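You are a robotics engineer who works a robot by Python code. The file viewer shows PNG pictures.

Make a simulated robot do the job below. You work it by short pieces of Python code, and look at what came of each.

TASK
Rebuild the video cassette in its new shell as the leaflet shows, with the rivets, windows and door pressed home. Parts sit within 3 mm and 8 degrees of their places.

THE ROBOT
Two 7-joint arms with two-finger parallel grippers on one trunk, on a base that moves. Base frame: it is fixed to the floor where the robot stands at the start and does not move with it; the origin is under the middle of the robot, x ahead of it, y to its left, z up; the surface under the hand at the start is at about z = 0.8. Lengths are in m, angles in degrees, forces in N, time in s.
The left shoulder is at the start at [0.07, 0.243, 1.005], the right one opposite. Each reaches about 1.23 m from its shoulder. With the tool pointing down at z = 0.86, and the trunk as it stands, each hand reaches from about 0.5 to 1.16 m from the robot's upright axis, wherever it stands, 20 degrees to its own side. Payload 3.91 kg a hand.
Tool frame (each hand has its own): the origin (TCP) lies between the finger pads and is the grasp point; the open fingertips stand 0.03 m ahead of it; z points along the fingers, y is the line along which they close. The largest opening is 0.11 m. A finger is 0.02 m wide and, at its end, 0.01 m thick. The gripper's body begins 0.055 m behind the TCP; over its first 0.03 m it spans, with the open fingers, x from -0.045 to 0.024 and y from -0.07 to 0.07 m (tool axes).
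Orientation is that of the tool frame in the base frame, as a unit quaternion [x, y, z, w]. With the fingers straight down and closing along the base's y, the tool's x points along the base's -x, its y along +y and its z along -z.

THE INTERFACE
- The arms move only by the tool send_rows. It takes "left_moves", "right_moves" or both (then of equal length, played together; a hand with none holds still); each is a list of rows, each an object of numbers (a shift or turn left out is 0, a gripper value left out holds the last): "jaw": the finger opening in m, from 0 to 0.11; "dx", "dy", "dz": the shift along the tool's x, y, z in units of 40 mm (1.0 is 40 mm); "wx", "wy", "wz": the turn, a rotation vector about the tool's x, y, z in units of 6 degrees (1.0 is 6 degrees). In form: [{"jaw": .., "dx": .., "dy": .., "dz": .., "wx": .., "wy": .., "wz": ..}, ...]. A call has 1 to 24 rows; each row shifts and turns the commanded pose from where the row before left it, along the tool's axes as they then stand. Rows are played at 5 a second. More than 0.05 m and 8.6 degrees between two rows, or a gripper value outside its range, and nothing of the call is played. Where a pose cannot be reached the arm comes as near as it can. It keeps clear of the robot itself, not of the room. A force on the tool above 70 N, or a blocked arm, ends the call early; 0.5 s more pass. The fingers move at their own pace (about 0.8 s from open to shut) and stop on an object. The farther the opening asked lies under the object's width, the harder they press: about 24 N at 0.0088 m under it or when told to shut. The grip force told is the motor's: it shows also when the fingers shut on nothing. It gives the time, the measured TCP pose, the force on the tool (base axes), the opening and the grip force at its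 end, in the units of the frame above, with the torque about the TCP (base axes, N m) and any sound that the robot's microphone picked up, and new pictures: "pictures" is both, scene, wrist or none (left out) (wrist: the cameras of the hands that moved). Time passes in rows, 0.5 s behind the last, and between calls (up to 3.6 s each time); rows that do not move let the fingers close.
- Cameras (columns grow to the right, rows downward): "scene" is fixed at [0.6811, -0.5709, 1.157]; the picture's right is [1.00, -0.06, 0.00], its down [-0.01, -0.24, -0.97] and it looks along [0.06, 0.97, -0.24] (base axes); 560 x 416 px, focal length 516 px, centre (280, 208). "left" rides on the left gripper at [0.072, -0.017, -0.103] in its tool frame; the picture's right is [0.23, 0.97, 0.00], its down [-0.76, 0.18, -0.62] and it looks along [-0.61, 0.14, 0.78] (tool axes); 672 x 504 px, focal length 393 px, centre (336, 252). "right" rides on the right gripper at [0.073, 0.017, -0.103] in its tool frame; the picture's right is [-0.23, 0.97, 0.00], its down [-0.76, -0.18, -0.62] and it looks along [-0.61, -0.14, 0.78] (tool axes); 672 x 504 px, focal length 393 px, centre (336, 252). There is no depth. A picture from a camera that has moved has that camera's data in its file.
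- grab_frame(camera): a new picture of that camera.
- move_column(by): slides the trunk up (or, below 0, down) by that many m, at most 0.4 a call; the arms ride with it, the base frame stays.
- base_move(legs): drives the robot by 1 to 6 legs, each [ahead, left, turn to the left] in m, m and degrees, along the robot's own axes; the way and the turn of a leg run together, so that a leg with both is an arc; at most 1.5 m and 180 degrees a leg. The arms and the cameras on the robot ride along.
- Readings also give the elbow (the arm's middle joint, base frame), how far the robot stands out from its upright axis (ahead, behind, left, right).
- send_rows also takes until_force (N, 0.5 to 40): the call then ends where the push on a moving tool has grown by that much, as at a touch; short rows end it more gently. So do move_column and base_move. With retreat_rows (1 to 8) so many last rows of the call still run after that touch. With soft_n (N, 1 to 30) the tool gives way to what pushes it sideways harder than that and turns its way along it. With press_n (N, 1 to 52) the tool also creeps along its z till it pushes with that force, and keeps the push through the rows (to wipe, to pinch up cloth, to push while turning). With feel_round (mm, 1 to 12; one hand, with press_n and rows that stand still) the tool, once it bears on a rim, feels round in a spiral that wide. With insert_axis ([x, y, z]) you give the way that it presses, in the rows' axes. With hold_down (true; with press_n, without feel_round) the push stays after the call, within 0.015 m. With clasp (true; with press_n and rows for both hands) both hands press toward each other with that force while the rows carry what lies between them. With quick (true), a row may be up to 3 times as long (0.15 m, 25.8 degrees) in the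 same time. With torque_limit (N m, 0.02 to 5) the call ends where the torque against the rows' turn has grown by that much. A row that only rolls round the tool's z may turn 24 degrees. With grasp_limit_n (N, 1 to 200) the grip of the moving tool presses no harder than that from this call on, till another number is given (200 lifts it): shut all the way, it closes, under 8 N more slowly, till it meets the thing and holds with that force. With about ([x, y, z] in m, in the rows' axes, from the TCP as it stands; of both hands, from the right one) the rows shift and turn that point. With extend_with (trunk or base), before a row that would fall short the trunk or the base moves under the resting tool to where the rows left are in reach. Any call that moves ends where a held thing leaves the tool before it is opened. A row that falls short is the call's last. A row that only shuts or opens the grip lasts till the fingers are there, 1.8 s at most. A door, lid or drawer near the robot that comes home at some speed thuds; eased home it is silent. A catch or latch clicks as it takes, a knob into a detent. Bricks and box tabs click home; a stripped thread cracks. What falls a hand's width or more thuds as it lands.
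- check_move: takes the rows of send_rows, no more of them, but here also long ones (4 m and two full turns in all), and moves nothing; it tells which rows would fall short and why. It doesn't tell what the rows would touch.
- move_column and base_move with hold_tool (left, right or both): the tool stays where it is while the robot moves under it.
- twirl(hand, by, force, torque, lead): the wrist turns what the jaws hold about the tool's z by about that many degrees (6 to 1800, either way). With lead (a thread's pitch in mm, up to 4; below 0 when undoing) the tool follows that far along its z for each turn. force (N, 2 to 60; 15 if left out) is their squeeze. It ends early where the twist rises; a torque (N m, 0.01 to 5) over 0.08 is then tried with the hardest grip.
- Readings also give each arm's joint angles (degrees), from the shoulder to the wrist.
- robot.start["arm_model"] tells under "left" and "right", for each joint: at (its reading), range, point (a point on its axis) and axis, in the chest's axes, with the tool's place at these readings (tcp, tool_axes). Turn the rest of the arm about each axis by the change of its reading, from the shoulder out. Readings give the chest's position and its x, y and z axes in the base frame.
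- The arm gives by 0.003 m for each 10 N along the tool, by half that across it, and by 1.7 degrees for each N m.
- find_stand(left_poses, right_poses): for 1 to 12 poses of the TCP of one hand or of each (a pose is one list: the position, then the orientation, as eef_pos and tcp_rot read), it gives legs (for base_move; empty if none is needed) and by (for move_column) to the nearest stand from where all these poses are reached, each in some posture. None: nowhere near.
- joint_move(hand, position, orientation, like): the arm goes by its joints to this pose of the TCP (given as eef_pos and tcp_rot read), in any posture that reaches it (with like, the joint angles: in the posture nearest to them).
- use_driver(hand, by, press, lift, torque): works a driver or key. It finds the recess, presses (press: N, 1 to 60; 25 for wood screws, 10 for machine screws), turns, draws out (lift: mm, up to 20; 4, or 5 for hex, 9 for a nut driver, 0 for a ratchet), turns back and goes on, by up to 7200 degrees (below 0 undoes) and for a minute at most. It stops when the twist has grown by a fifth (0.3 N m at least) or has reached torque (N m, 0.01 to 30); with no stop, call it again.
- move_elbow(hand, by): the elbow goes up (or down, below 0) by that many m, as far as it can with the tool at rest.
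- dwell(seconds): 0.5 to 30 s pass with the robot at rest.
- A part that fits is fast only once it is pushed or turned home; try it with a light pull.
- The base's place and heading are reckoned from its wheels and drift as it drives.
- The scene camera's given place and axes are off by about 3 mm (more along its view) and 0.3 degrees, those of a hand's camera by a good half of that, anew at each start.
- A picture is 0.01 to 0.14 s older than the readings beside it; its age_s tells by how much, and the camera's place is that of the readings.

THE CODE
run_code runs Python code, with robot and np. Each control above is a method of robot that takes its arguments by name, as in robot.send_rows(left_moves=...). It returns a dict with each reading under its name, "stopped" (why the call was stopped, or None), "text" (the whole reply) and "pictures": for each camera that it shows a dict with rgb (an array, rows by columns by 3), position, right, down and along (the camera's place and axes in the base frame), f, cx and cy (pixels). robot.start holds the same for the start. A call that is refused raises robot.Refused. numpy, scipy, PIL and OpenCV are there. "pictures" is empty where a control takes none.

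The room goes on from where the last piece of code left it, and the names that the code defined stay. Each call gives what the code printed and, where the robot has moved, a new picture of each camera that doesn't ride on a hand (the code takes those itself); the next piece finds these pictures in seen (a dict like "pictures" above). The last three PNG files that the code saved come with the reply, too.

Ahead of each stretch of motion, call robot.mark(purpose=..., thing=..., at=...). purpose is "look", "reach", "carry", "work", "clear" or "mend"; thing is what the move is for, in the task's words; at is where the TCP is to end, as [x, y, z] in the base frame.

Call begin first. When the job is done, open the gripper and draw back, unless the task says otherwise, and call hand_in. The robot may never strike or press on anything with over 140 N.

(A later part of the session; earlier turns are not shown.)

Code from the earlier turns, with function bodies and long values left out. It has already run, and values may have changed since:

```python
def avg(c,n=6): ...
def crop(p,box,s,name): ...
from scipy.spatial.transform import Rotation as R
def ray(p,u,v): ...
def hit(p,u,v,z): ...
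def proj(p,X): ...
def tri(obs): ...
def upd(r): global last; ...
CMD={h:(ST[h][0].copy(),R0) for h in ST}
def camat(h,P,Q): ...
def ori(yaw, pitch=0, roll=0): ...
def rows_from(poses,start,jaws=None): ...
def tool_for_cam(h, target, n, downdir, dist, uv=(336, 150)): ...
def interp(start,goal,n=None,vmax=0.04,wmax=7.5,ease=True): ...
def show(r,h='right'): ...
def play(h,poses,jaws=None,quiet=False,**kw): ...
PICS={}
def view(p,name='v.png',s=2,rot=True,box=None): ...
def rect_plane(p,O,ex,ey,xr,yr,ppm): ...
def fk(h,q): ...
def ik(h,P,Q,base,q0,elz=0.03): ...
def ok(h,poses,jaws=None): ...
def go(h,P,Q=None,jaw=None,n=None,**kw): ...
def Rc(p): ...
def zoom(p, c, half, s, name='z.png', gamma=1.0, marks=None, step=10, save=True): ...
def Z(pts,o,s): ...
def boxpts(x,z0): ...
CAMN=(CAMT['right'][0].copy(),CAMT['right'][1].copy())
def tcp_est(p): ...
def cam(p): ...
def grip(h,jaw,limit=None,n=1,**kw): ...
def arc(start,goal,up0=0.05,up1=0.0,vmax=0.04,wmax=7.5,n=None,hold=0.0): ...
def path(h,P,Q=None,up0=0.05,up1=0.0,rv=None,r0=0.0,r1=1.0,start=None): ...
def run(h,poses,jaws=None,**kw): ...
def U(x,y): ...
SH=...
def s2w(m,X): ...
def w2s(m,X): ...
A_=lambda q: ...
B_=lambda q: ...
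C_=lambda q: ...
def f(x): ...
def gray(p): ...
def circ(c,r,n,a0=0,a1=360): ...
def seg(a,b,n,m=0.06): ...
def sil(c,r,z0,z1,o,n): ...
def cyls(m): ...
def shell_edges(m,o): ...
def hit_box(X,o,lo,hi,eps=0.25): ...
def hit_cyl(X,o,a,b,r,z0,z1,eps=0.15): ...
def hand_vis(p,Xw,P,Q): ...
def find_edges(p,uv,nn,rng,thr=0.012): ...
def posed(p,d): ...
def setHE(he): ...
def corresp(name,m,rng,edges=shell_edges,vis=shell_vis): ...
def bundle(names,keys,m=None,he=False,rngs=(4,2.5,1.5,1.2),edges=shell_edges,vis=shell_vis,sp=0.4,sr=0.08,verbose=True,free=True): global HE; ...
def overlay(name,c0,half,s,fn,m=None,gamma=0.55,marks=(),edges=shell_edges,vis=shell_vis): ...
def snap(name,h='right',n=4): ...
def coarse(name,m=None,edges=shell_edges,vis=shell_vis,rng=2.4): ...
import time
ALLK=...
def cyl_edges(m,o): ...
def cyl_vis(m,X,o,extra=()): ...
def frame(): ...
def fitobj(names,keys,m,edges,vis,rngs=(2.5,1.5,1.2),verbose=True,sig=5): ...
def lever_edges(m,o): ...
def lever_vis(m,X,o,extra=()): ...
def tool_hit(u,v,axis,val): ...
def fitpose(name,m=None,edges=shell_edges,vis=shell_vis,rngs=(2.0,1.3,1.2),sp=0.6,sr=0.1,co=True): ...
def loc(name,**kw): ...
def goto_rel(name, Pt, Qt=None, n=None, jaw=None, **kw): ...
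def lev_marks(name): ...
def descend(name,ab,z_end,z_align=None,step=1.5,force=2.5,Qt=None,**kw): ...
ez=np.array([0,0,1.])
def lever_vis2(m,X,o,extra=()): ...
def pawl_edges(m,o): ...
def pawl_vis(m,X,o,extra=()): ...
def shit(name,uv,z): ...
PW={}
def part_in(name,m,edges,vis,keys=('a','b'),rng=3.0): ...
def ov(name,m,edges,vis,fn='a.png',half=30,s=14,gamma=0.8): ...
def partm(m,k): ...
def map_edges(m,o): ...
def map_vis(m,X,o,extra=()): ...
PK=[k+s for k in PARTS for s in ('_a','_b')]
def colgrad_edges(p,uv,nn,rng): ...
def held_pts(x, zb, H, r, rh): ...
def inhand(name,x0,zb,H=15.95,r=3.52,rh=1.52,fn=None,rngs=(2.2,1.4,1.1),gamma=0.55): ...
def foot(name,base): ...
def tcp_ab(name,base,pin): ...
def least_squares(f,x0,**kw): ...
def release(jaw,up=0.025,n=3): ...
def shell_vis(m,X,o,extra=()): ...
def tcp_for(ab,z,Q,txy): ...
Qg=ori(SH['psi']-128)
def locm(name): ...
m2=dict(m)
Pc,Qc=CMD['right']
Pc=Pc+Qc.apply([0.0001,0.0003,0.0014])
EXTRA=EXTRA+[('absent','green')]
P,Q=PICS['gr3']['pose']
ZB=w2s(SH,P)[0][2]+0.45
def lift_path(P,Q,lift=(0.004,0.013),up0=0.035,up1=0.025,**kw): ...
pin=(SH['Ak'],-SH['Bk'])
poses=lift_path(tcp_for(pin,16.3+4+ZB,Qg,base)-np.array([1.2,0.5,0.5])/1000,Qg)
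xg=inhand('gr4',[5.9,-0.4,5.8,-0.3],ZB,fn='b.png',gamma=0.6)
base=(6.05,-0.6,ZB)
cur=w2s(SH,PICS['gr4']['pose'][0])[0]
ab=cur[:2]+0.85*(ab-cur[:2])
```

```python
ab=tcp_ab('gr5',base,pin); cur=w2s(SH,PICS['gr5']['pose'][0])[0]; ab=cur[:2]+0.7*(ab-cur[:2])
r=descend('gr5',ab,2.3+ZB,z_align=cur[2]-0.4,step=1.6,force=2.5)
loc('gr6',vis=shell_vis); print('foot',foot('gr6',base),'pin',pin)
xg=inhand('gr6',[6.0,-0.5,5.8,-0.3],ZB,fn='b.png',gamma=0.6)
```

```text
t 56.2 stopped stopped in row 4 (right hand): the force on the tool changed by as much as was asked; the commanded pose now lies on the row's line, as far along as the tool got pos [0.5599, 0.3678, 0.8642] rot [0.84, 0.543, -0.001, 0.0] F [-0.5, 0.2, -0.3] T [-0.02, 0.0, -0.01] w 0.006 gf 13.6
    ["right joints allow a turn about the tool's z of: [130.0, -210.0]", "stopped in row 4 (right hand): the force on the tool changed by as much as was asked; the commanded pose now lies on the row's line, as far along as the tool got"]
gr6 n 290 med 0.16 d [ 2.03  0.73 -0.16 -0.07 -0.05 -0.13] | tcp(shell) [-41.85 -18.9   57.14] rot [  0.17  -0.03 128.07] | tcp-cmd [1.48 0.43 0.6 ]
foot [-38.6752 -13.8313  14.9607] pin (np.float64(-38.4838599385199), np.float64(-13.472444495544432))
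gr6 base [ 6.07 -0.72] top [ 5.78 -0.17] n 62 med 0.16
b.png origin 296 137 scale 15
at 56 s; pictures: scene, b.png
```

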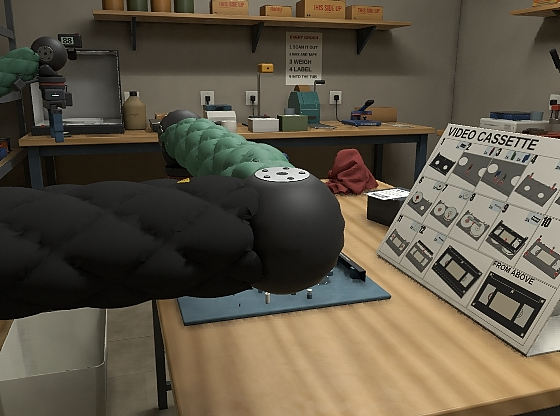

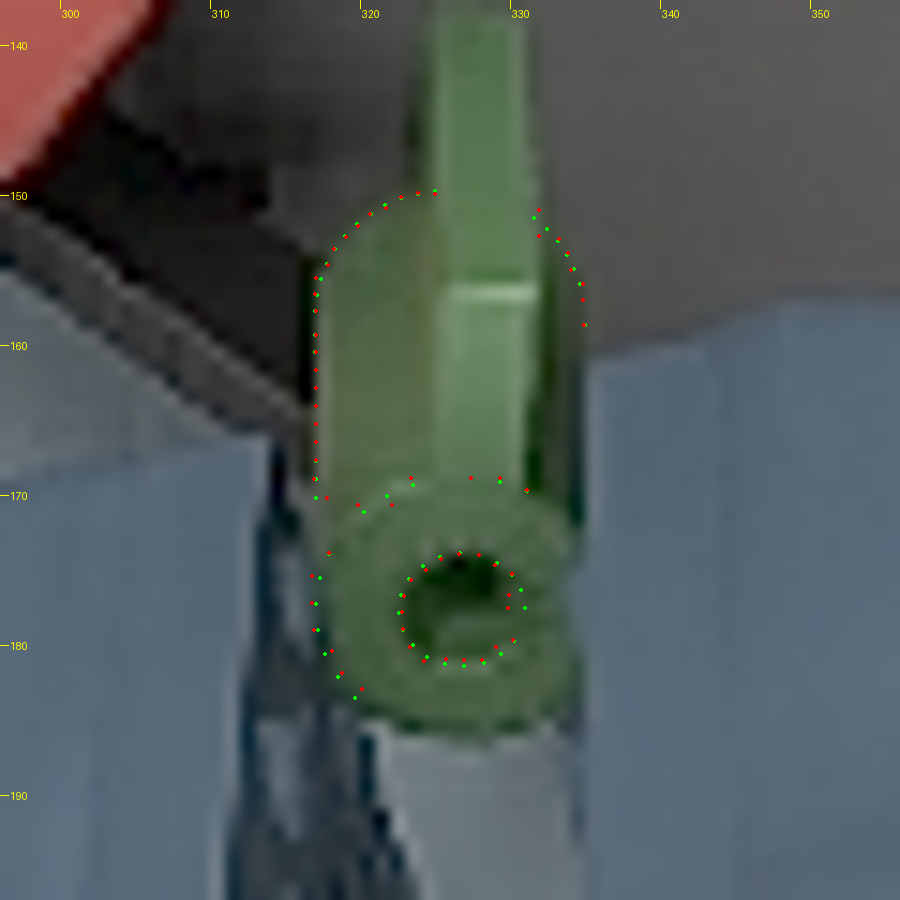

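```python
ab=tcp_ab('gr6',base,pin); cur=w2s(SH,PICS['gr6']['pose'][0])[0]; ab=cur[:2]+0.7*(ab-cur[:2])
r=descend('gr6',ab,2.3+ZB,z_align=cur[2]-0.1,step=1.6,force=3.0)
loc('gr7',vis=shell_vis); print('foot',foot('gr7',base),'pin',pin)
xg=inhand('gr7',[6.0,-0.5,5.8,-0.3],ZB,fn='b.png',gamma=0.6)
```

```text
t 58.5 stopped None pos [0.56, 0.3693, 0.8523] rot [0.84, 0.543, -0.001, 0.0] F [-0.4, -0.1, 0.2] T [0.0, 0.01, 0.0] w 0.006 gf 13.8
    ["right joints allow a turn about the tool's z of: [130.0, -210.0]"]
gr7 n 252 med 0.17 d [ 1.2  -0.46 -0.08 -0.06 -0.03 -0.18] | tcp(shell) [-41.58 -18.41  44.83] rot [  0.16  -0.08 128.12] | tcp-cmd [1.56 0.7  0.96]
foot [-38.3775 -13.3626   2.6408] pin (np.float64(-38.4838599385199), np.float64(-13.472444495544432))
gr7 base [ 6.01 -0.72] top [ 5.83 -0.18] n 64 med 0.19
b.png origin 296 137 scale 15
at 59 s; pictures: scene, b.png
```

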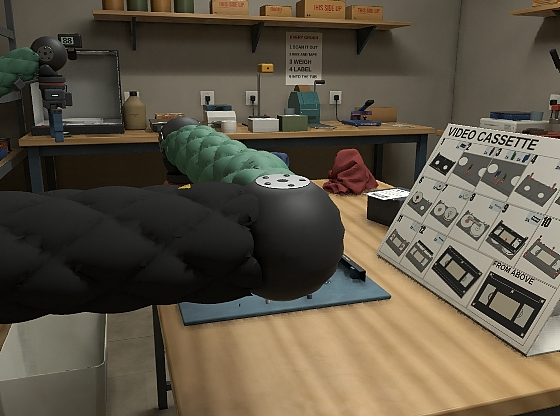

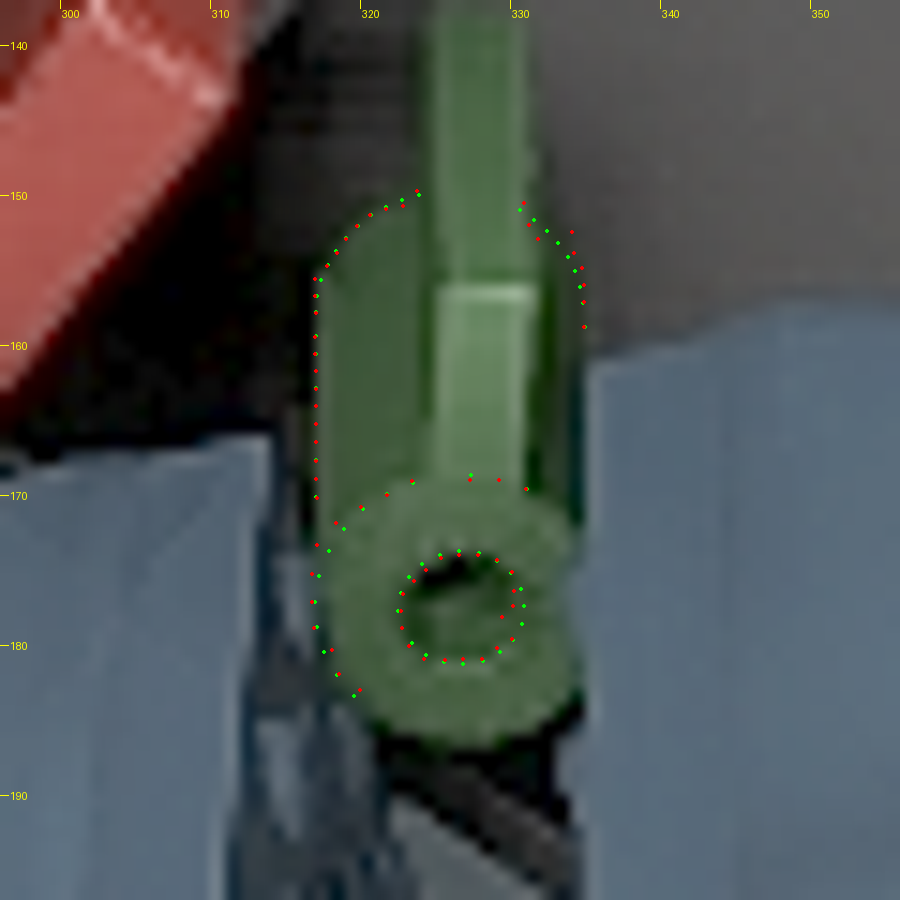

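```python
robot.mark(purpose='clear',thing='green pawl',at=(CMD['right'][0]+ez*0.018).tolist())
r=release(0.013,0.018)
HELD=[]; EXTRA=[('box',(-43,-18,2),(-30,18,19.5)),('absent','blue'),('absent','green')]
loc('gr8',vis=shell_vis)
mg=dict(PW['green'],a=pin[0],b=pin[1],zb=2.3,th=32,tt=1.05,tl=8.2); fitobj(['gr8'],['a','b','th'],mg,pawl_edges,pawl_vis)
mb=dict(mg,a=-38.9,b=13.3,th=-32); fitobj(['gr8'],['a','b','th'],mb,pawl_edges,pawl_vis)
c=cam(PICS['gr8']); o=w2s(SH,c['position'])[0]; mk=[]
for q in (mg,mb):
    X,_=pawl_edges(q,o); mk.append((proj(c,s2w(q,X[pawl_vis(q,X,o)])),(255,255,0)))
zoom(PICS['gr8'],(300,135),(50,45),11,'a.png',gamma=0.6,marks=mk)
```

```text
t 60.3 stopped None pos [0.5612, 0.369, 0.8701] rot [0.84, 0.543, -0.001, 0.0] F [0.5, 0.0, -0.3] T [0.04, 0.01, 0.0] w 0.0133 gf 0.1
    ["right joints allow a turn about the tool's z of: [130.0, -210.0]"]
gr8 n 291 med 0.16 d [ 0.97 -0.02 -0.99 -0.06  0.03 -0.07] | tcp(shell) [-41.37 -18.45  61.63] rot [  0.29  -0.01 128.07] | tcp-cmd [ 1.78  0.71 -0.24]
{'a': -38.09, 'b': -13.21, 'th': 33.88} [(106, np.float64(0.2))]
{'a': -38.53, 'b': 13.56, 'th': -33.99} [(90, np.float64(0.21))]
a.png origin 250 90 scale 11
at 60 s; pictures: scene, a.png
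```

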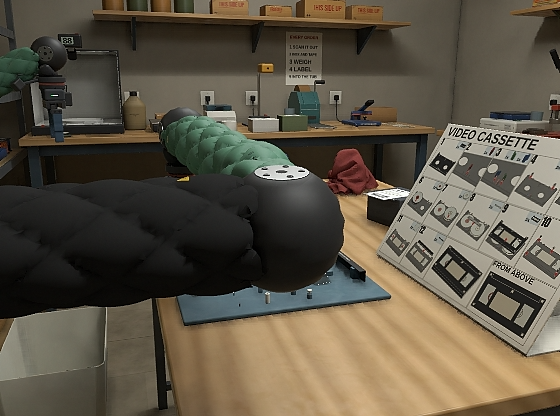

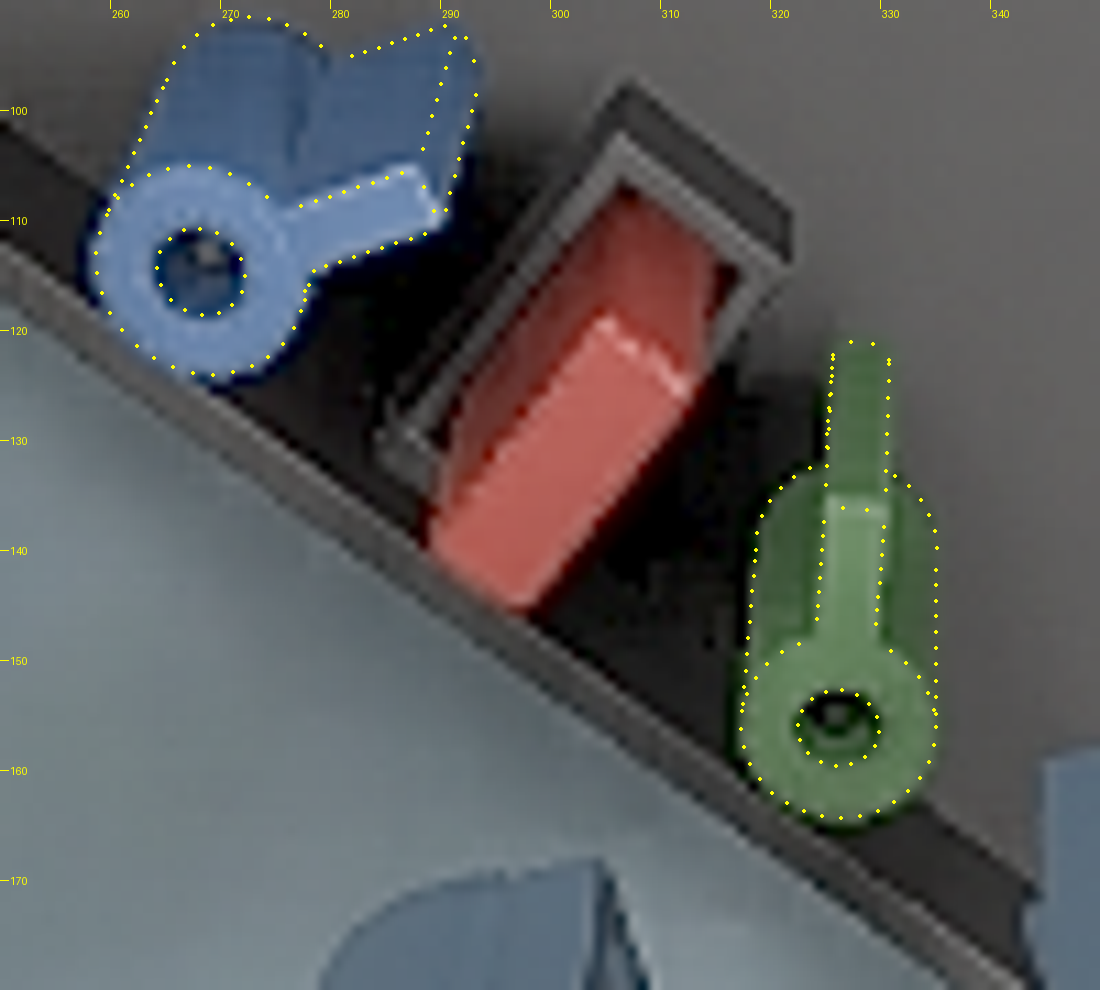

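```python
def part_tool(name,k):
    P,Q=PICS[name]['pose']; return Q.inv().apply(s2w(SH,[SH[k+'_a'],SH[k+'_b'],-0.45])[0]-P)*1000
def pick_small(k,thing,Q,xo,off=(1.5,0.5,0.3)):
    global EXTRA,HELD
    ab=(SH[k+'_a'],SH[k+'_b'])
    robot.mark(purpose='reach',thing=thing,at=tcp_for(ab,40.5,Q,(xo,-0.25)).tolist())
    poses=path('right',tcp_for(ab,53,Q,(xo,-0.25))-np.array(off)/1000,Q,up0=0.015,up1=0.03)
    run('right',poses,jaws=0.015,quiet=True)
    locm(k+'_1'); print('in tool',part_tool(k+'_1',k))
    p=PICS[k+'_1']; zo=(p['pose'][0]-p['cmd'][0])[2]*1000
    goto_rel(k+'_1',tcp_for(ab,40.3+zo-0.7,Q,(xo,-0.25)),None,n=3,quiet=True)
    locm(k+'_2'); t=part_tool(k+'_2',k); print('in tool',t)
    zoom(PICS[k+'_2'],(328,172),32,13,'a.png',gamma=0.8)
    return t
def close_small(k,t,xo,r):
    global EXTRA,HELD
    Pc,Qc=CMD['right']; d=np.array([0,0.6*(t[1]+0.25),0]); 
    if abs(d[1])<0.2: d[1]=0
    play('right',[(Pc+Qc.apply(d/1000),Qc)],[0.0],grasp_limit_n=15)
    EXTRA=EXTRA+[('absent',k)]; HELD=[((xo-5,-5,23),(xo+5,5,43))]
    locm(k+'_3'); ZB=w2s(SH,PICS[k+'_3']['pose'][0])[0][2]+0.45
    x=inhand(k+'_3',[t[0],-0.3,t[0],-0.3],ZB,r=r,fn='b.png',gamma=0.7); print('ZB',ZB)
    return x,ZB
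Q9=ori(SH['psi']-90)
t=pick_small('g1','steel guide',Q9,5.0)
```

```text
g1_1 n 261 med 0.38 d [ 0.69  2.03  0.05  0.12  0.12 -0.16] | tcp(shell) [  56.51 -150.23   54.61] rot [-0.31  0.13 90.1 ] | tcp-cmd [2.88 0.47 1.91]
in tool [ 5.0846 -1.6964 55.0854]
g1_2 n 238 med 0.32 d [ 1.34  0.93  1.12  0.08  0.08 -0.01] | tcp(shell) [  55.1  -149.4    41.94] rot [-0.25 -0.09 89.95] | tcp-cmd [2.69 0.91 2.34]
in tool [ 4.4594 -0.3292 42.3931]
a.png origin 296 140 scale 13
at 63 s; pictures: scene, a.png
```

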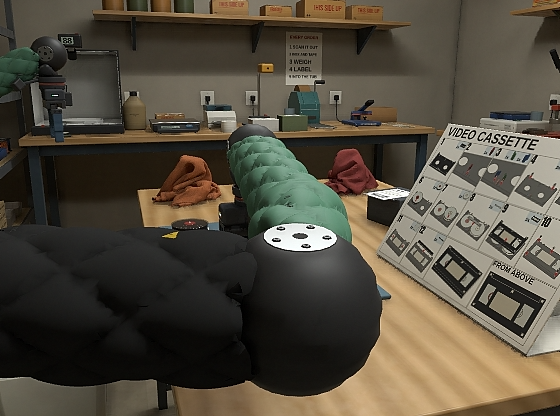

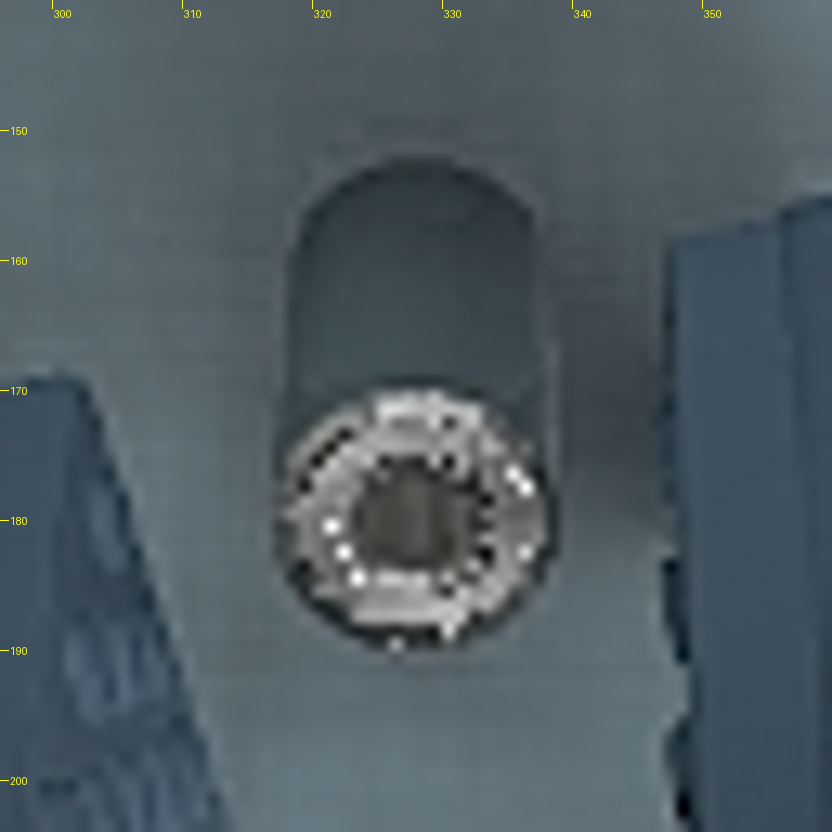

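```python
overlay('g1_2',(336,160),(336,160),2,'a.png',edges=map_edges,vis=map_vis,gamma=0.8)
overlay('g1_2',(328,172),32,13,'b.png',edges=map_edges,vis=map_vis,gamma=0.8)
print(PICS['g1_2']['tcp'][0],tcp_est(PICS['g1_2'])[0],PICS['g1_2']['cmd'][0])
```

```text
a.png origin 0 0 scale 2
b.png origin 296 140 scale 13
[0.6851 0.2647 0.8488] [0.6853 0.2636 0.8485] [0.6839 0.2636 0.8473]
at 63 s; pictures: a.png, b.png
```

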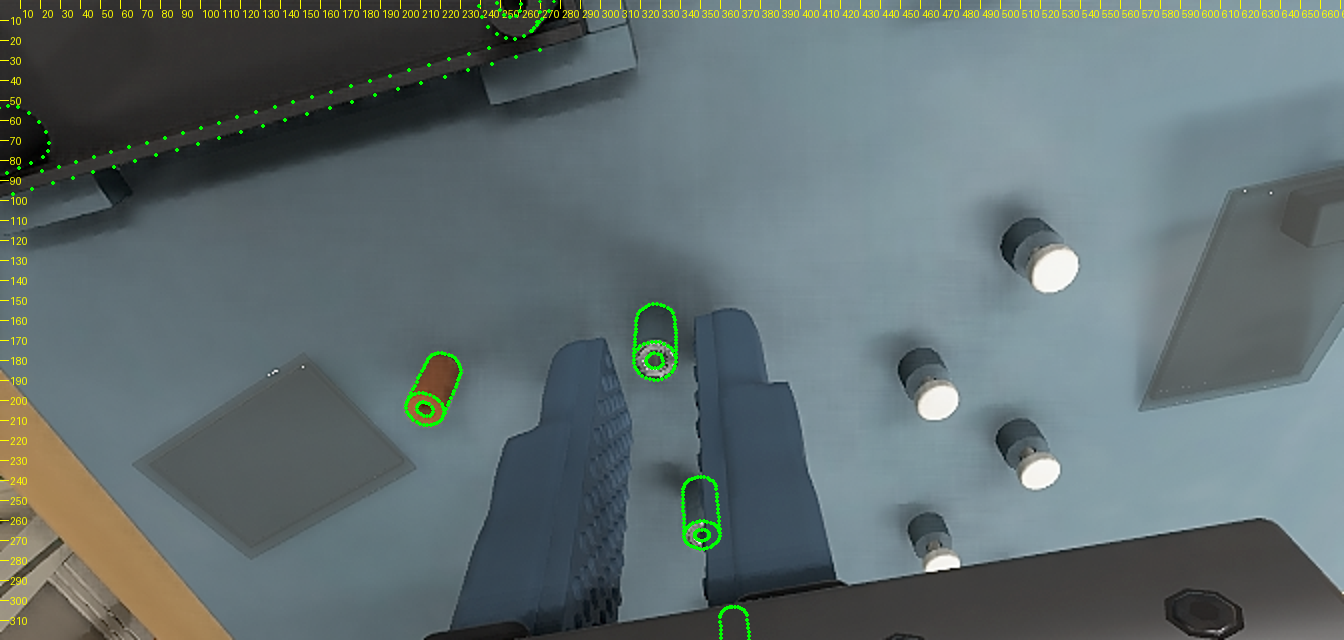

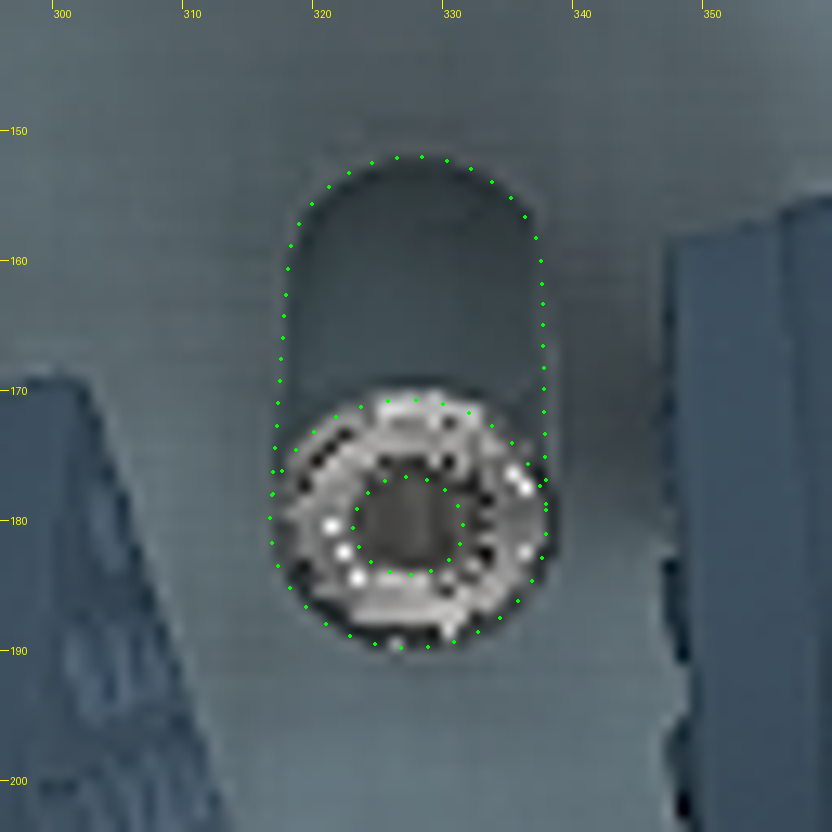

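```python
from scipy.sparse import lil_matrix
RB=np.zeros(6)
def tcp_raw(p):
    if 'raw' not in p:
        Qc=R.from_matrix(Rc(p)@CAMN[1].T); Pc=np.array(p['position'])-Qc.apply(CAMN[0])
        P,Q=p['tcp']; p['raw']=((P+Pc)/2, R.from_quat([Q.as_quat(),Qc.as_quat()]).mean())
    return p['raw']
def tcp_est(p,rb=None):
    rb=RB if rb is None else rb; P,Q=tcp_raw(p); Qn=Q*R.from_rotvec(np.radians(rb[3:])); c=np.array([0,0,0.03])
    return P+Q.apply(rb[:3]/1000+c)-Qn.apply(c),Qn
def bundle2(names,keys,m,edges,vis,rngs=(1.5,1.2),sp=0.4,sr=0.07):
    global RB
    nk=len(keys); m0=dict(m)
    for rng in rngs:
        C={n:corresp(n,m,rng,edges,vis) for n in names}
        cur={n:posed(PICS[n],PICS[n]['d']) for n in names}
        O={n:w2s(m,camat('right',*cur[n])['position'])[0] for n in names}
        # linearise model points in the parameters
        X0={n:s2w(m,edges(m,O[n])[0][C[n]['idx']]) for n in names}; J={n:[] for n in names}
        for k in keys:
            mm=dict(m); mm[k]+=0.05
            for n in names: J[n].append((s2w(mm,edges(mm,O[n])[0][C[n]['idx']])-X0[n])/0.05)
        J={n:np.array(J[n]).reshape(nk,-1,3) for n in names}
        def pic(n,dk,d):
            P,Q=cur[n]; P=P+d[:3]/1000; Q=R.from_rotvec(np.radians(d[3:]))*Q; k=C[n]
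            return ((proj(camat('right',P,Q),X0[n]+np.tensordot(dk,J[n],1))-k['uv'])*k['n']).sum(1),P,Q
        def pri(n,P,Q,rb):
            Pe,Qe=tcp_est(PICS[n],rb); return np.r_[(P-Pe)*1000,(Q*Qe.inv()).as_rotvec(degrees=True)]
        N=nk+6+6*len(names); x=np.zeros(N); x[nk:nk+6]=RB; sg=np.array([sp]*3+[sr]*3)
        for it in range(8):
            Hh=np.zeros((N,N)); g=np.zeros(N)
            for i,n in enumerate(names):
                ix=np.r_[np.arange(nk+6),nk+6+6*i+np.arange(6)]
                def fn(y):
                    e,P,Q=pic(n,y[:nk],y[nk+6:]); return np.r_[e/0.3,pri(n,P,Q,y[nk:nk+6])/sg]
                y=x[ix]; r0=fn(y); Jn=np.array([(fn(y+1e-3*np.eye(len(y))[j])-r0)/1e-3 for j in range(len(y))]).T
                w=np.r_[(0.6*C[n]['w'])**2/(1+r0[:-6]**2),np.ones(6)]
                Hh[np.ix_(ix,ix)]+=Jn.T@(Jn*w[:,None]); g[ix]+=Jn.T@(w*r0)
            pw=np.r_[np.full(nk,1/25),1/np.array([2,2,0.1,0.3,0.3,0.3])**2]; Hh[np.arange(nk+6),np.arange(nk+6)]+=pw; g[:nk+6]+=pw*x[:nk+6]
            x-=np.linalg.solve(Hh,g)
        RB=x[nk:nk+6].copy()
        for k,v in zip(keys,x[:nk]): m[k]+=v
        for i,n in enumerate(names):
            e,P,Q=pic(n,x[:nk],x[nk+6+6*i:nk+12+6*i]); p=PICS[n]; p['d']=pri(n,P,Q,RB); p['pose']=(P,Q); p['med']=(len(e),np.median(np.abs(e)).round(2))
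    for n in names: p=PICS[n]; print(n,p['med'],'d',p['d'].round(2),'tcp-cmd',((p['pose'][0]-p['cmd'][0])*1000).round(2))
    print({k:round(float(m[k]),2) for k in keys}); print('RB',RB.round(2))
NB=['red2','sh1','sh2','sh6','bl1','bl2','bl5','bl8','bl9','bl12','gr1','gr2','gr4','gr8','g1_1','g1_2']
t0=time.time(); SHold=dict(SH)
bundle2(NB,[k for k in ALLK if k not in('k0','k1','kb','Hk')]+['Apc']+PK+['pr','pH','prh','pzb','gr'],SH,map_edges,map_vis,rngs=(2.0,1.5,1.2)); print(time.time()-t0)
print(part_tool('g1_2','g1'))
```

```text
red2 (221, np.float64(0.16)) d [ 0.07 -0.06 -0.32 -0.03 -0.07 -0.  ] tcp-cmd [1.62 0.13 0.4 ]
sh1 (1026, np.float64(0.15)) d [-0.28 -0.62  0.22 -0.05 -0.01  0.01] tcp-cmd [ 0.49 -0.25  1.5 ]
sh2 (557, np.float64(0.12)) d [-0.28  0.8   0.82 -0.02 -0.    0.1 ] tcp-cmd [-0.42 -0.5   0.5 ]
sh6 (684, np.float64(0.11)) d [-0.02 -0.45  0.6   0.01  0.03 -0.01] tcp-cmd [-0.99  0.01  0.27]
bl1 (384, np.float64(0.16)) d [ 0.48  0.36 -0.41 -0.02 -0.02  0.18] tcp-cmd [-0.12 -0.24 -0.94]
bl2 (254, np.float64(0.17)) d [ 0.19 -0.12  0.34  0.02  0.   -0.08] tcp-cmd [-1.26 -0.43  0.95]
bl5 (362, np.float64(0.1)) d [-0.   -0.68 -0.28 -0.05 -0.02  0.  ] tcp-cmd [-1.66  0.12  1.49]
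bl8 (355, np.float64(0.1)) d [-0.5  -0.18 -0.49 -0.03  0.04 -0.02] tcp-cmd [-0.64  0.32 -0.56]
bl9 (261, np.float64(0.12)) d [ 0.41 -0.19 -0.78  0.04  0.03 -0.05] tcp-cmd [0.44 1.79 0.36]
bl12 (289, np.float64(0.11)) d [ 0.6   0.77  0.03  0.07 -0.01 -0.04] tcp-cmd [-0.08  1.16  0.56]
gr1 (178, np.float64(0.13)) d [-0.04 -0.12 -0.25  0.01  0.01  0.03] tcp-cmd [ 0.32  0.01 -1.01]
gr2 (161, np.float64(0.15)) d [-0.21 -0.25 -0.21  0.   -0.   -0.02] tcp-cmd [0.06 0.19 0.61]
gr4 (364, np.float64(0.17)) d [ 0.43  0.62  0.64 -0.13 -0.01 -0.07] tcp-cmd [0.1  1.28 1.49]
gr8 (364, np.float64(0.15)) d [-0.51 -0.32 -0.83 -0.07  0.01  0.05] tcp-cmd [ 0.99  1.09 -0.08]
g1_1 (260, np.float64(0.3)) d [-0.47  0.82  0.01  0.07  0.07 -0.1 ] tcp-cmd [1.85 0.22 1.88]
g1_2 (244, np.float64(0.3)) d [ 0.14 -0.39  0.9   0.03  0.04  0.02] tcp-cmd [1.62 0.55 2.12]
{'cx': 596.73, 'cy': 396.81, 'psi': 13.6, 'z0': 807.25, 'Ar': -46.43, 'Af': 56.39, 'L2': 93.69, 'Hw': 12.01, 'Tw': 1.86, 'Tf': 2.46, 'Rh': 16.4, 'Bh': 45.07, 'Apr': -39.62, 'Bpr': 86.71, 'Apf': 49.64, 'Bpf': 86.72, 'Hp': 19.79, 'Rp': 4.17, 'rp': 1.64, 'Ak': -38.57, 'Bk': 13.53, 'Ag': 48.1, 'Bg': 71.17, 'Ao': 50.31, 'Bo': 52.11, 'rpin': 1.11, 'Apc': 37.13, 'blue_a': 10.0, 'blue_b': -188.4, 'green_a': 9.86, 'green_b': -231.42, 'orange_a': 9.96, 'orange_b': -145.23, 'g1_a': 54.93, 'g1_b': -145.24, 'g2_a': 55.05, 'g2_b': -188.36, 'white_a': 54.98, 'white_b': -231.47, 'pr': 3.56, 'pH': 15.97, 'prh': 1.54, 'pzb': -0.25, 'gr': 3.84}
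RB [ 0.89  0.34  0.    0.05 -0.04  0.24]
30.83710265159607
[ 4.5405 -0.3385 42.5795]
at 63 s; pictures: none, as the robot has not moved
```

```python
for k in SH:
    if k not in ('cx','cy','psi','z0','k0','k1','kb','Hk','Hpk','Hpin'): SH[k]=float(SH[k]/1.002)
SH['z0']+=0.35; SH['pzb']=-0.2
def close_small(k,t,xo,r,dz=0.0):
    global EXTRA,HELD
    Pc,Qc=CMD['right']; d=np.array([0,0.6*(t[1]+0.25),dz])
    if abs(d[1])<0.2: d[1]=0
    n=2 if np.abs(d).max()>0.3 else 1
    play('right',[(Pc+Qc.apply(d/1000),Qc)]*n,[None,0.0][-n:],grasp_limit_n=15)
    EXTRA=EXTRA+[('absent',k)]; HELD=[((xo-5,-5,23),(xo+5,5,43))]
    locm(k+'_3'); p=PICS[k+'_3']; ZB=w2s(SH,p['pose'][0])[0][2]+0.2-0.3*p['d'][2]
    x=inhand(k+'_3',[t[0],-0.3,t[0],-0.3],ZB,r=r,rh=1.7,fn='b.png',gamma=0.7); print('ZB',ZB)
    return x,ZB
x,ZB=close_small('g1',t,5.0,3.9,dz=1.0)
```

```text
t 66.6 stopped None pos [0.6842, 0.264, 0.8485] rot [0.618, 0.786, 0.0, 0.001] F [-0.3, 0.3, -0.1] T [-0.04, 0.01, 0.0] w 0.0065 gf 20.8
    ["right joints allow a turn about the tool's z of: [180.0, -160.0]"]
g1_3 n 156 med 0.24 d [ 0.6  -0.53 -0.84  0.04 -0.03  0.02] | tcp(shell) [  54.66 -149.61   39.47] rot [ 0.04 -0.14 90.08] | tcp-cmd [1.13 0.61 0.81]
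g1_3 base [ 3.61 -0.46] top [ 4.1  -0.64] n 61 med 0.17
b.png origin 297 144 scale 15
ZB 39.92484029070551
at 67 s; pictures: scene, b.png
```

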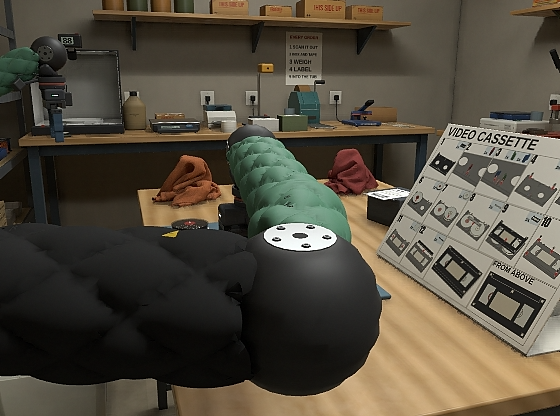

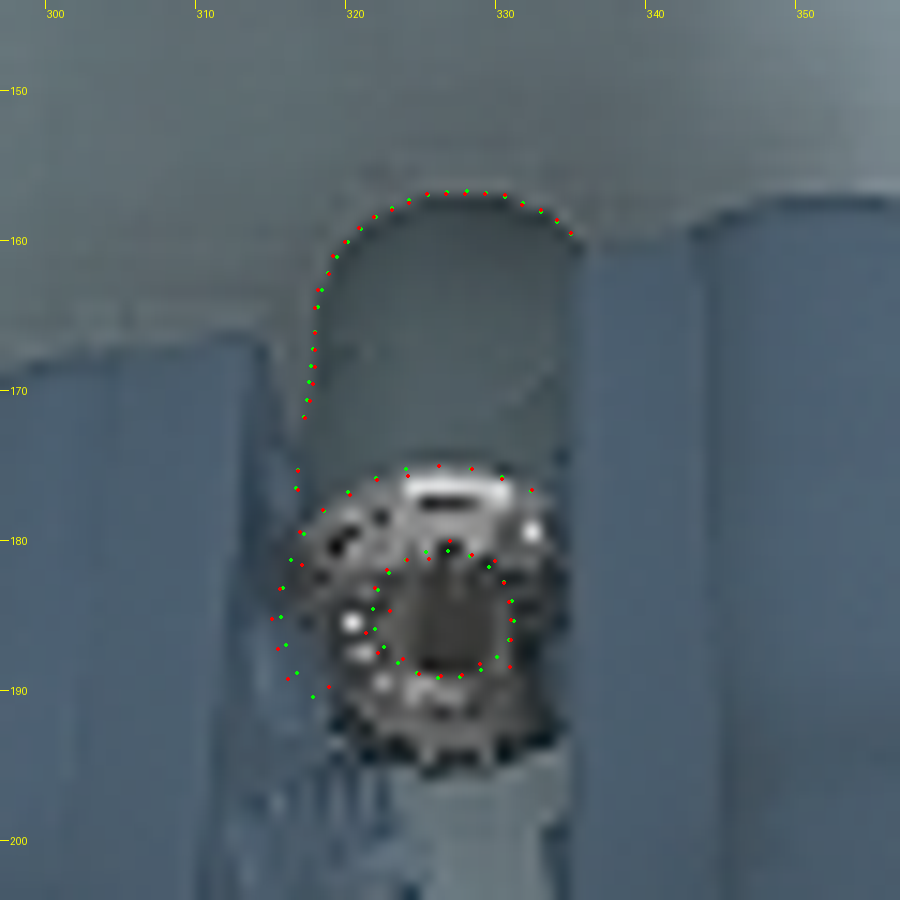

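```python
ZB=40.1
HP=16.3
def carry_small(k,thing,pin,Q,x,r,off=(1.3,0.6,1.0),rh=1.55):
    base=(x[0],x[1],ZB)
    robot.mark(purpose='carry',thing=thing,at=tcp_for(pin,2.3+ZB,Q,base).tolist())
    poses=lift_path(tcp_for(pin,HP+5+ZB,Q,base)-np.array(off)/1000,Q,up1=0.02); print([round(w2s(SH,q[0])[0][2]-ZB) for q in poses])
    run('right',poses,quiet=True)
    loc(k+'_4',vis=shell_vis)
    x=inhand(k+'_4',x,ZB,r=r,rh=rh,fn='b.png',gamma=0.6); base=(x[0],x[1],ZB); print('foot',foot(k+'_4',base),pin)
    overlay(k+'_4',(336,160),(336,160),2,'a.png',vis=shell_vis)
    return x
pin=(SH['Ag'],SH['Bg'])
x=carry_small('g1','steel guide',pin,Q9,x,3.9,rh=1.7)
```

```text
[3, 12, 32, 40, 42, 41, 39, 35, 20]
g1_4 n 201 med 0.15 d [ 0.1  -0.32 -0.33 -0.11 -0.04  0.  ] | tcp(shell) [46.4  66.33 61.51] rot [ 0.2  -0.16 90.14] | tcp-cmd [-0.46 -0.95  1.11]
g1_4 base [ 3.54 -0.6 ] top [ 3.91 -0.62] n 63 med 0.16
b.png origin 297 145 scale 15
foot [45.794  69.7078 21.4014] (48.00664165819631, 71.02663011206323)
a.png origin 0 0 scale 2
at 69 s; pictures: scene, b.png, a.png
```

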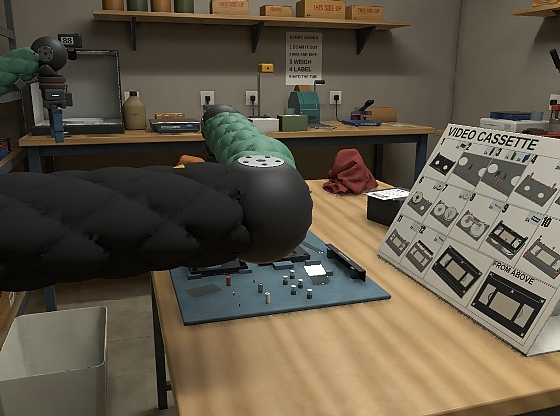

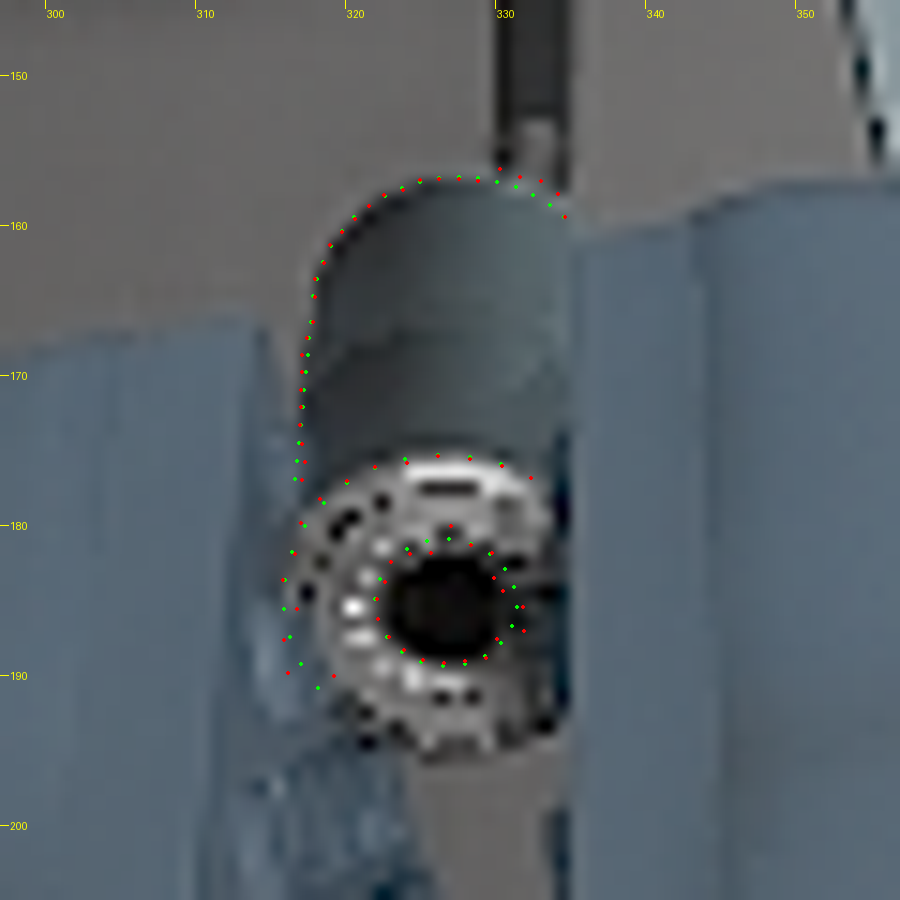

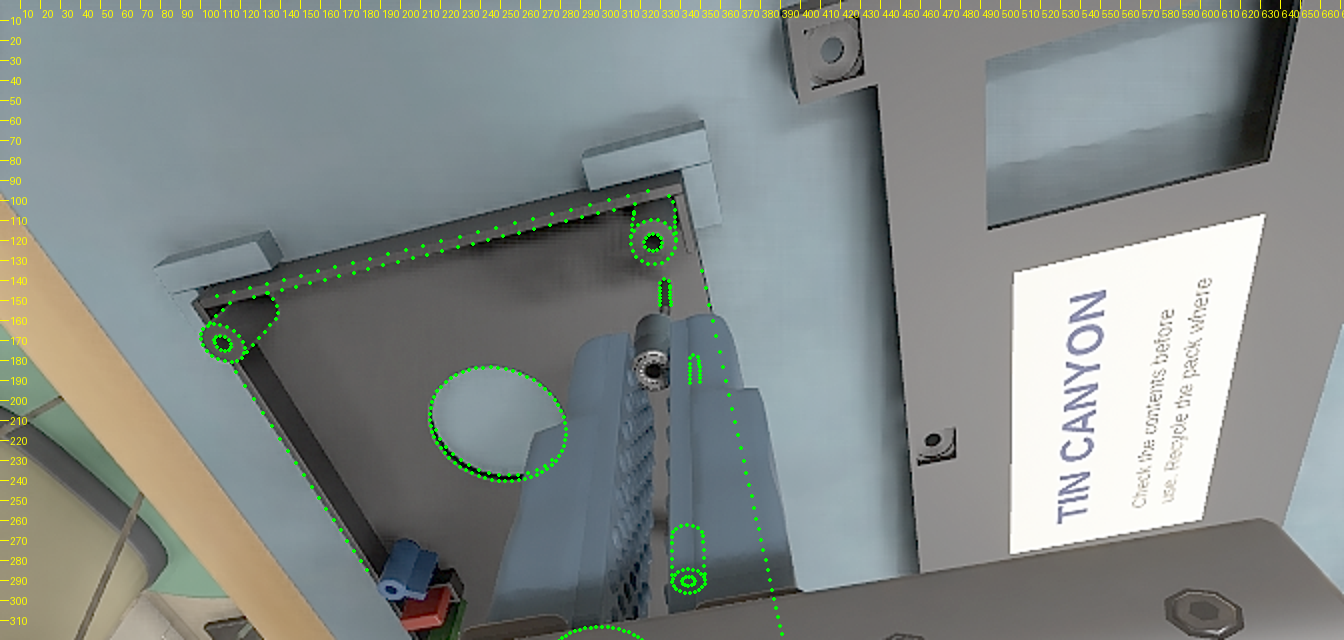

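```python
def align(k,prev,x,pin,tag,gap=1.3,g=0.85):
    base=(x[0],x[1],ZB); ab=tcp_ab(prev,base,pin); cur=w2s(SH,PICS[prev]['pose'][0])[0]; ab=cur[:2]+g*(ab-cur[:2])
    goto_rel(prev,s2w(SH,[ab[0],ab[1],HP+gap+ZB])[0],None,n=3,quiet=True)
    loc(k+tag,vis=shell_vis); e=foot(k+tag,base)[:2]-pin; print('t',last['time'],'foot',foot(k+tag,base),'err',e.round(2)); return np.linalg.norm(e)
def insert(k,prev,x,pin,tag,r,zend=2.4,rh=1.55,force=3.0,g=0.7):
    base=(x[0],x[1],ZB); ab=tcp_ab(prev,base,pin); cur=w2s(SH,PICS[prev]['pose'][0])[0]; ab=cur[:2]+g*(ab-cur[:2])
    res=descend(prev,ab,zend+ZB,z_align=cur[2]-0.2,step=1.6,force=force)
    loc(k+tag,vis=shell_vis); print('foot',foot(k+tag,base),'pin',pin)
    inhand(k+tag,x,ZB,r=r,rh=rh,fn='b.png',gamma=0.6); return res
e=align('g1','g1_4',x,pin,'_5'); prev='g1_5'
if e>0.7: e=align('g1',prev,x,pin,'_5b',g=0.7); prev='g1_5b'
if e<=0.7: res=insert('g1',prev,x,pin,'_6',3.9,zend=3.2,rh=1.7)
```

```text
g1_5 n 189 med 0.16 d [-0.08 -0.17  0.12 -0.04 -0.02  0.04] | tcp(shell) [48.34 68.61 58.34] rot [-0.03 -0.01 90.11] | tcp-cmd [-0.67  0.19  1.76]
t 69.8 foot [47.7674 72.157  18.242 ] err [-0.24  1.13]
g1_5b n 191 med 0.16 d [-0.49 -0.68  0.   -0.05 -0.03  0.02] | tcp(shell) [49.05 67.6  57.03] rot [ 0.03  0.04 90.12] | tcp-cmd [-0.09  0.1   1.09]
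t 70.7 foot [48.4363 71.1385 16.9316] err [0.43 0.11]
t 72.1 stopped stopped in row 5 (right hand): the force on the tool changed by as much as was asked; the commanded pose now lies on the row's line, as far along as the tool got pos [0.6283, 0.4738, 0.8615] rot [0.618, 0.786, 0.001, 0.0] F [0.1, 0.5, 0.4] T [-0.01, -0.04, -0.03] w 0.0065 gf 20.2
    ["right joints allow a turn about the tool's z of: [180.0, -160.0]", "stopped in row 5 (right hand): the force on the tool changed by as much as was asked; the commanded pose now lies on the row's line, as far along as the tool got"]
g1_6 n 191 med 0.15 d [ 0.15  0.07 -0.26 -0.03 -0.03  0.03] | tcp(shell) [49.37 67.85 54.47] rot [-0.   -0.06 90.11] | tcp-cmd [0.46 0.57 0.57]
foot [48.8133 71.3665 14.3694] pin (48.00664165819631, 71.02663011206323)
g1_6 base [ 3.46 -0.67] top [ 3.93 -0.59] n 63 med 0.2
b.png origin 297 145 scale 15
at 72 s; pictures: scene, b.png
```

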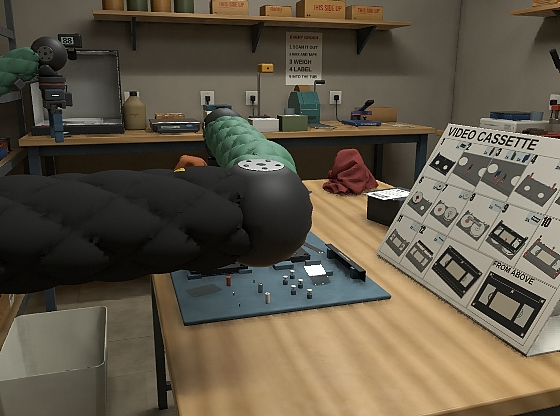

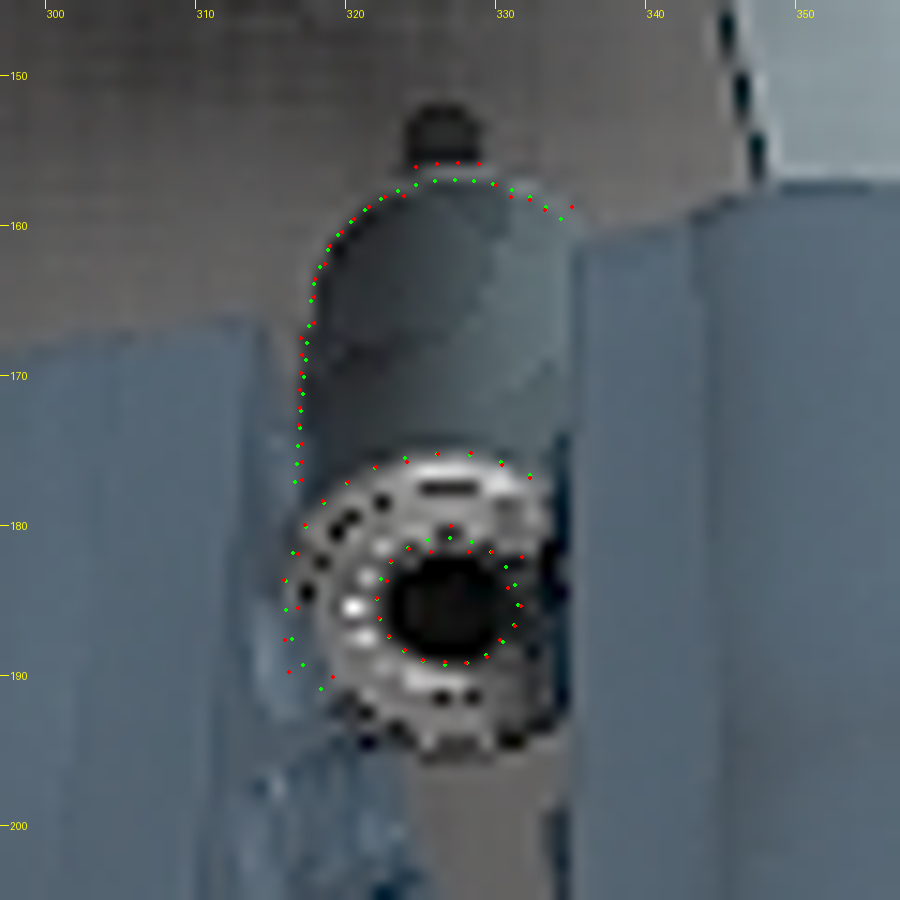

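```python
HP=14.6
e=align('g1','g1_6',x,pin,'_7',gap=0.3,g=0.9); prev='g1_7'
if e>0.45: e=align('g1',prev,x,pin,'_7b',gap=0.3,g=0.8); prev='g1_7b'
if e<=0.5: res=insert('g1',prev,x,pin,'_8',3.9,zend=3.2,rh=1.7)
```

```text
g1_7 n 192 med 0.16 d [-0.33 -1.26 -0.11 -0.05 -0.02  0.07] | tcp(shell) [48.89 67.56 54.86] rot [-0.04 -0.06 90.07] | tcp-cmd [0.69 0.65 0.43]
t 72.9 foot [48.342  71.0909 14.7587] err [0.34 0.06]
t 74.2 stopped stopped in row 4 (right hand): the force on the tool changed by as much as was asked; the commanded pose now lies on the row's line, as far along as the tool got pos [0.6283, 0.4748, 0.8614] rot [0.618, 0.786, 0.0, -0.001] F [0.0, -0.2, 0.5] T [0.03, 0.0, 0.01] w 0.0065 gf 20.7
    ["right joints allow a turn about the tool's z of: [180.0, -160.0]", "stopped in row 4 (right hand): the force on the tool changed by as much as was asked; the commanded pose now lies on the row's line, as far along as the tool got"]
g1_8 n 193 med 0.15 d [-0.81 -1.   -0.09 -0.02 -0.03  0.08] | tcp(shell) [48.62 67.83 54.18] rot [ 0.06  0.08 90.09] | tcp-cmd [-0.27 -0.62  0.37]
foot [47.967  71.3797 14.077 ] pin (48.00664165819631, 71.02663011206323)
g1_8 base [ 3.44 -0.75] top [ 3.89 -0.59] n 62 med 0.25
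b.png origin 297 145 scale 15
at 74 s; pictures: scene, b.png
```

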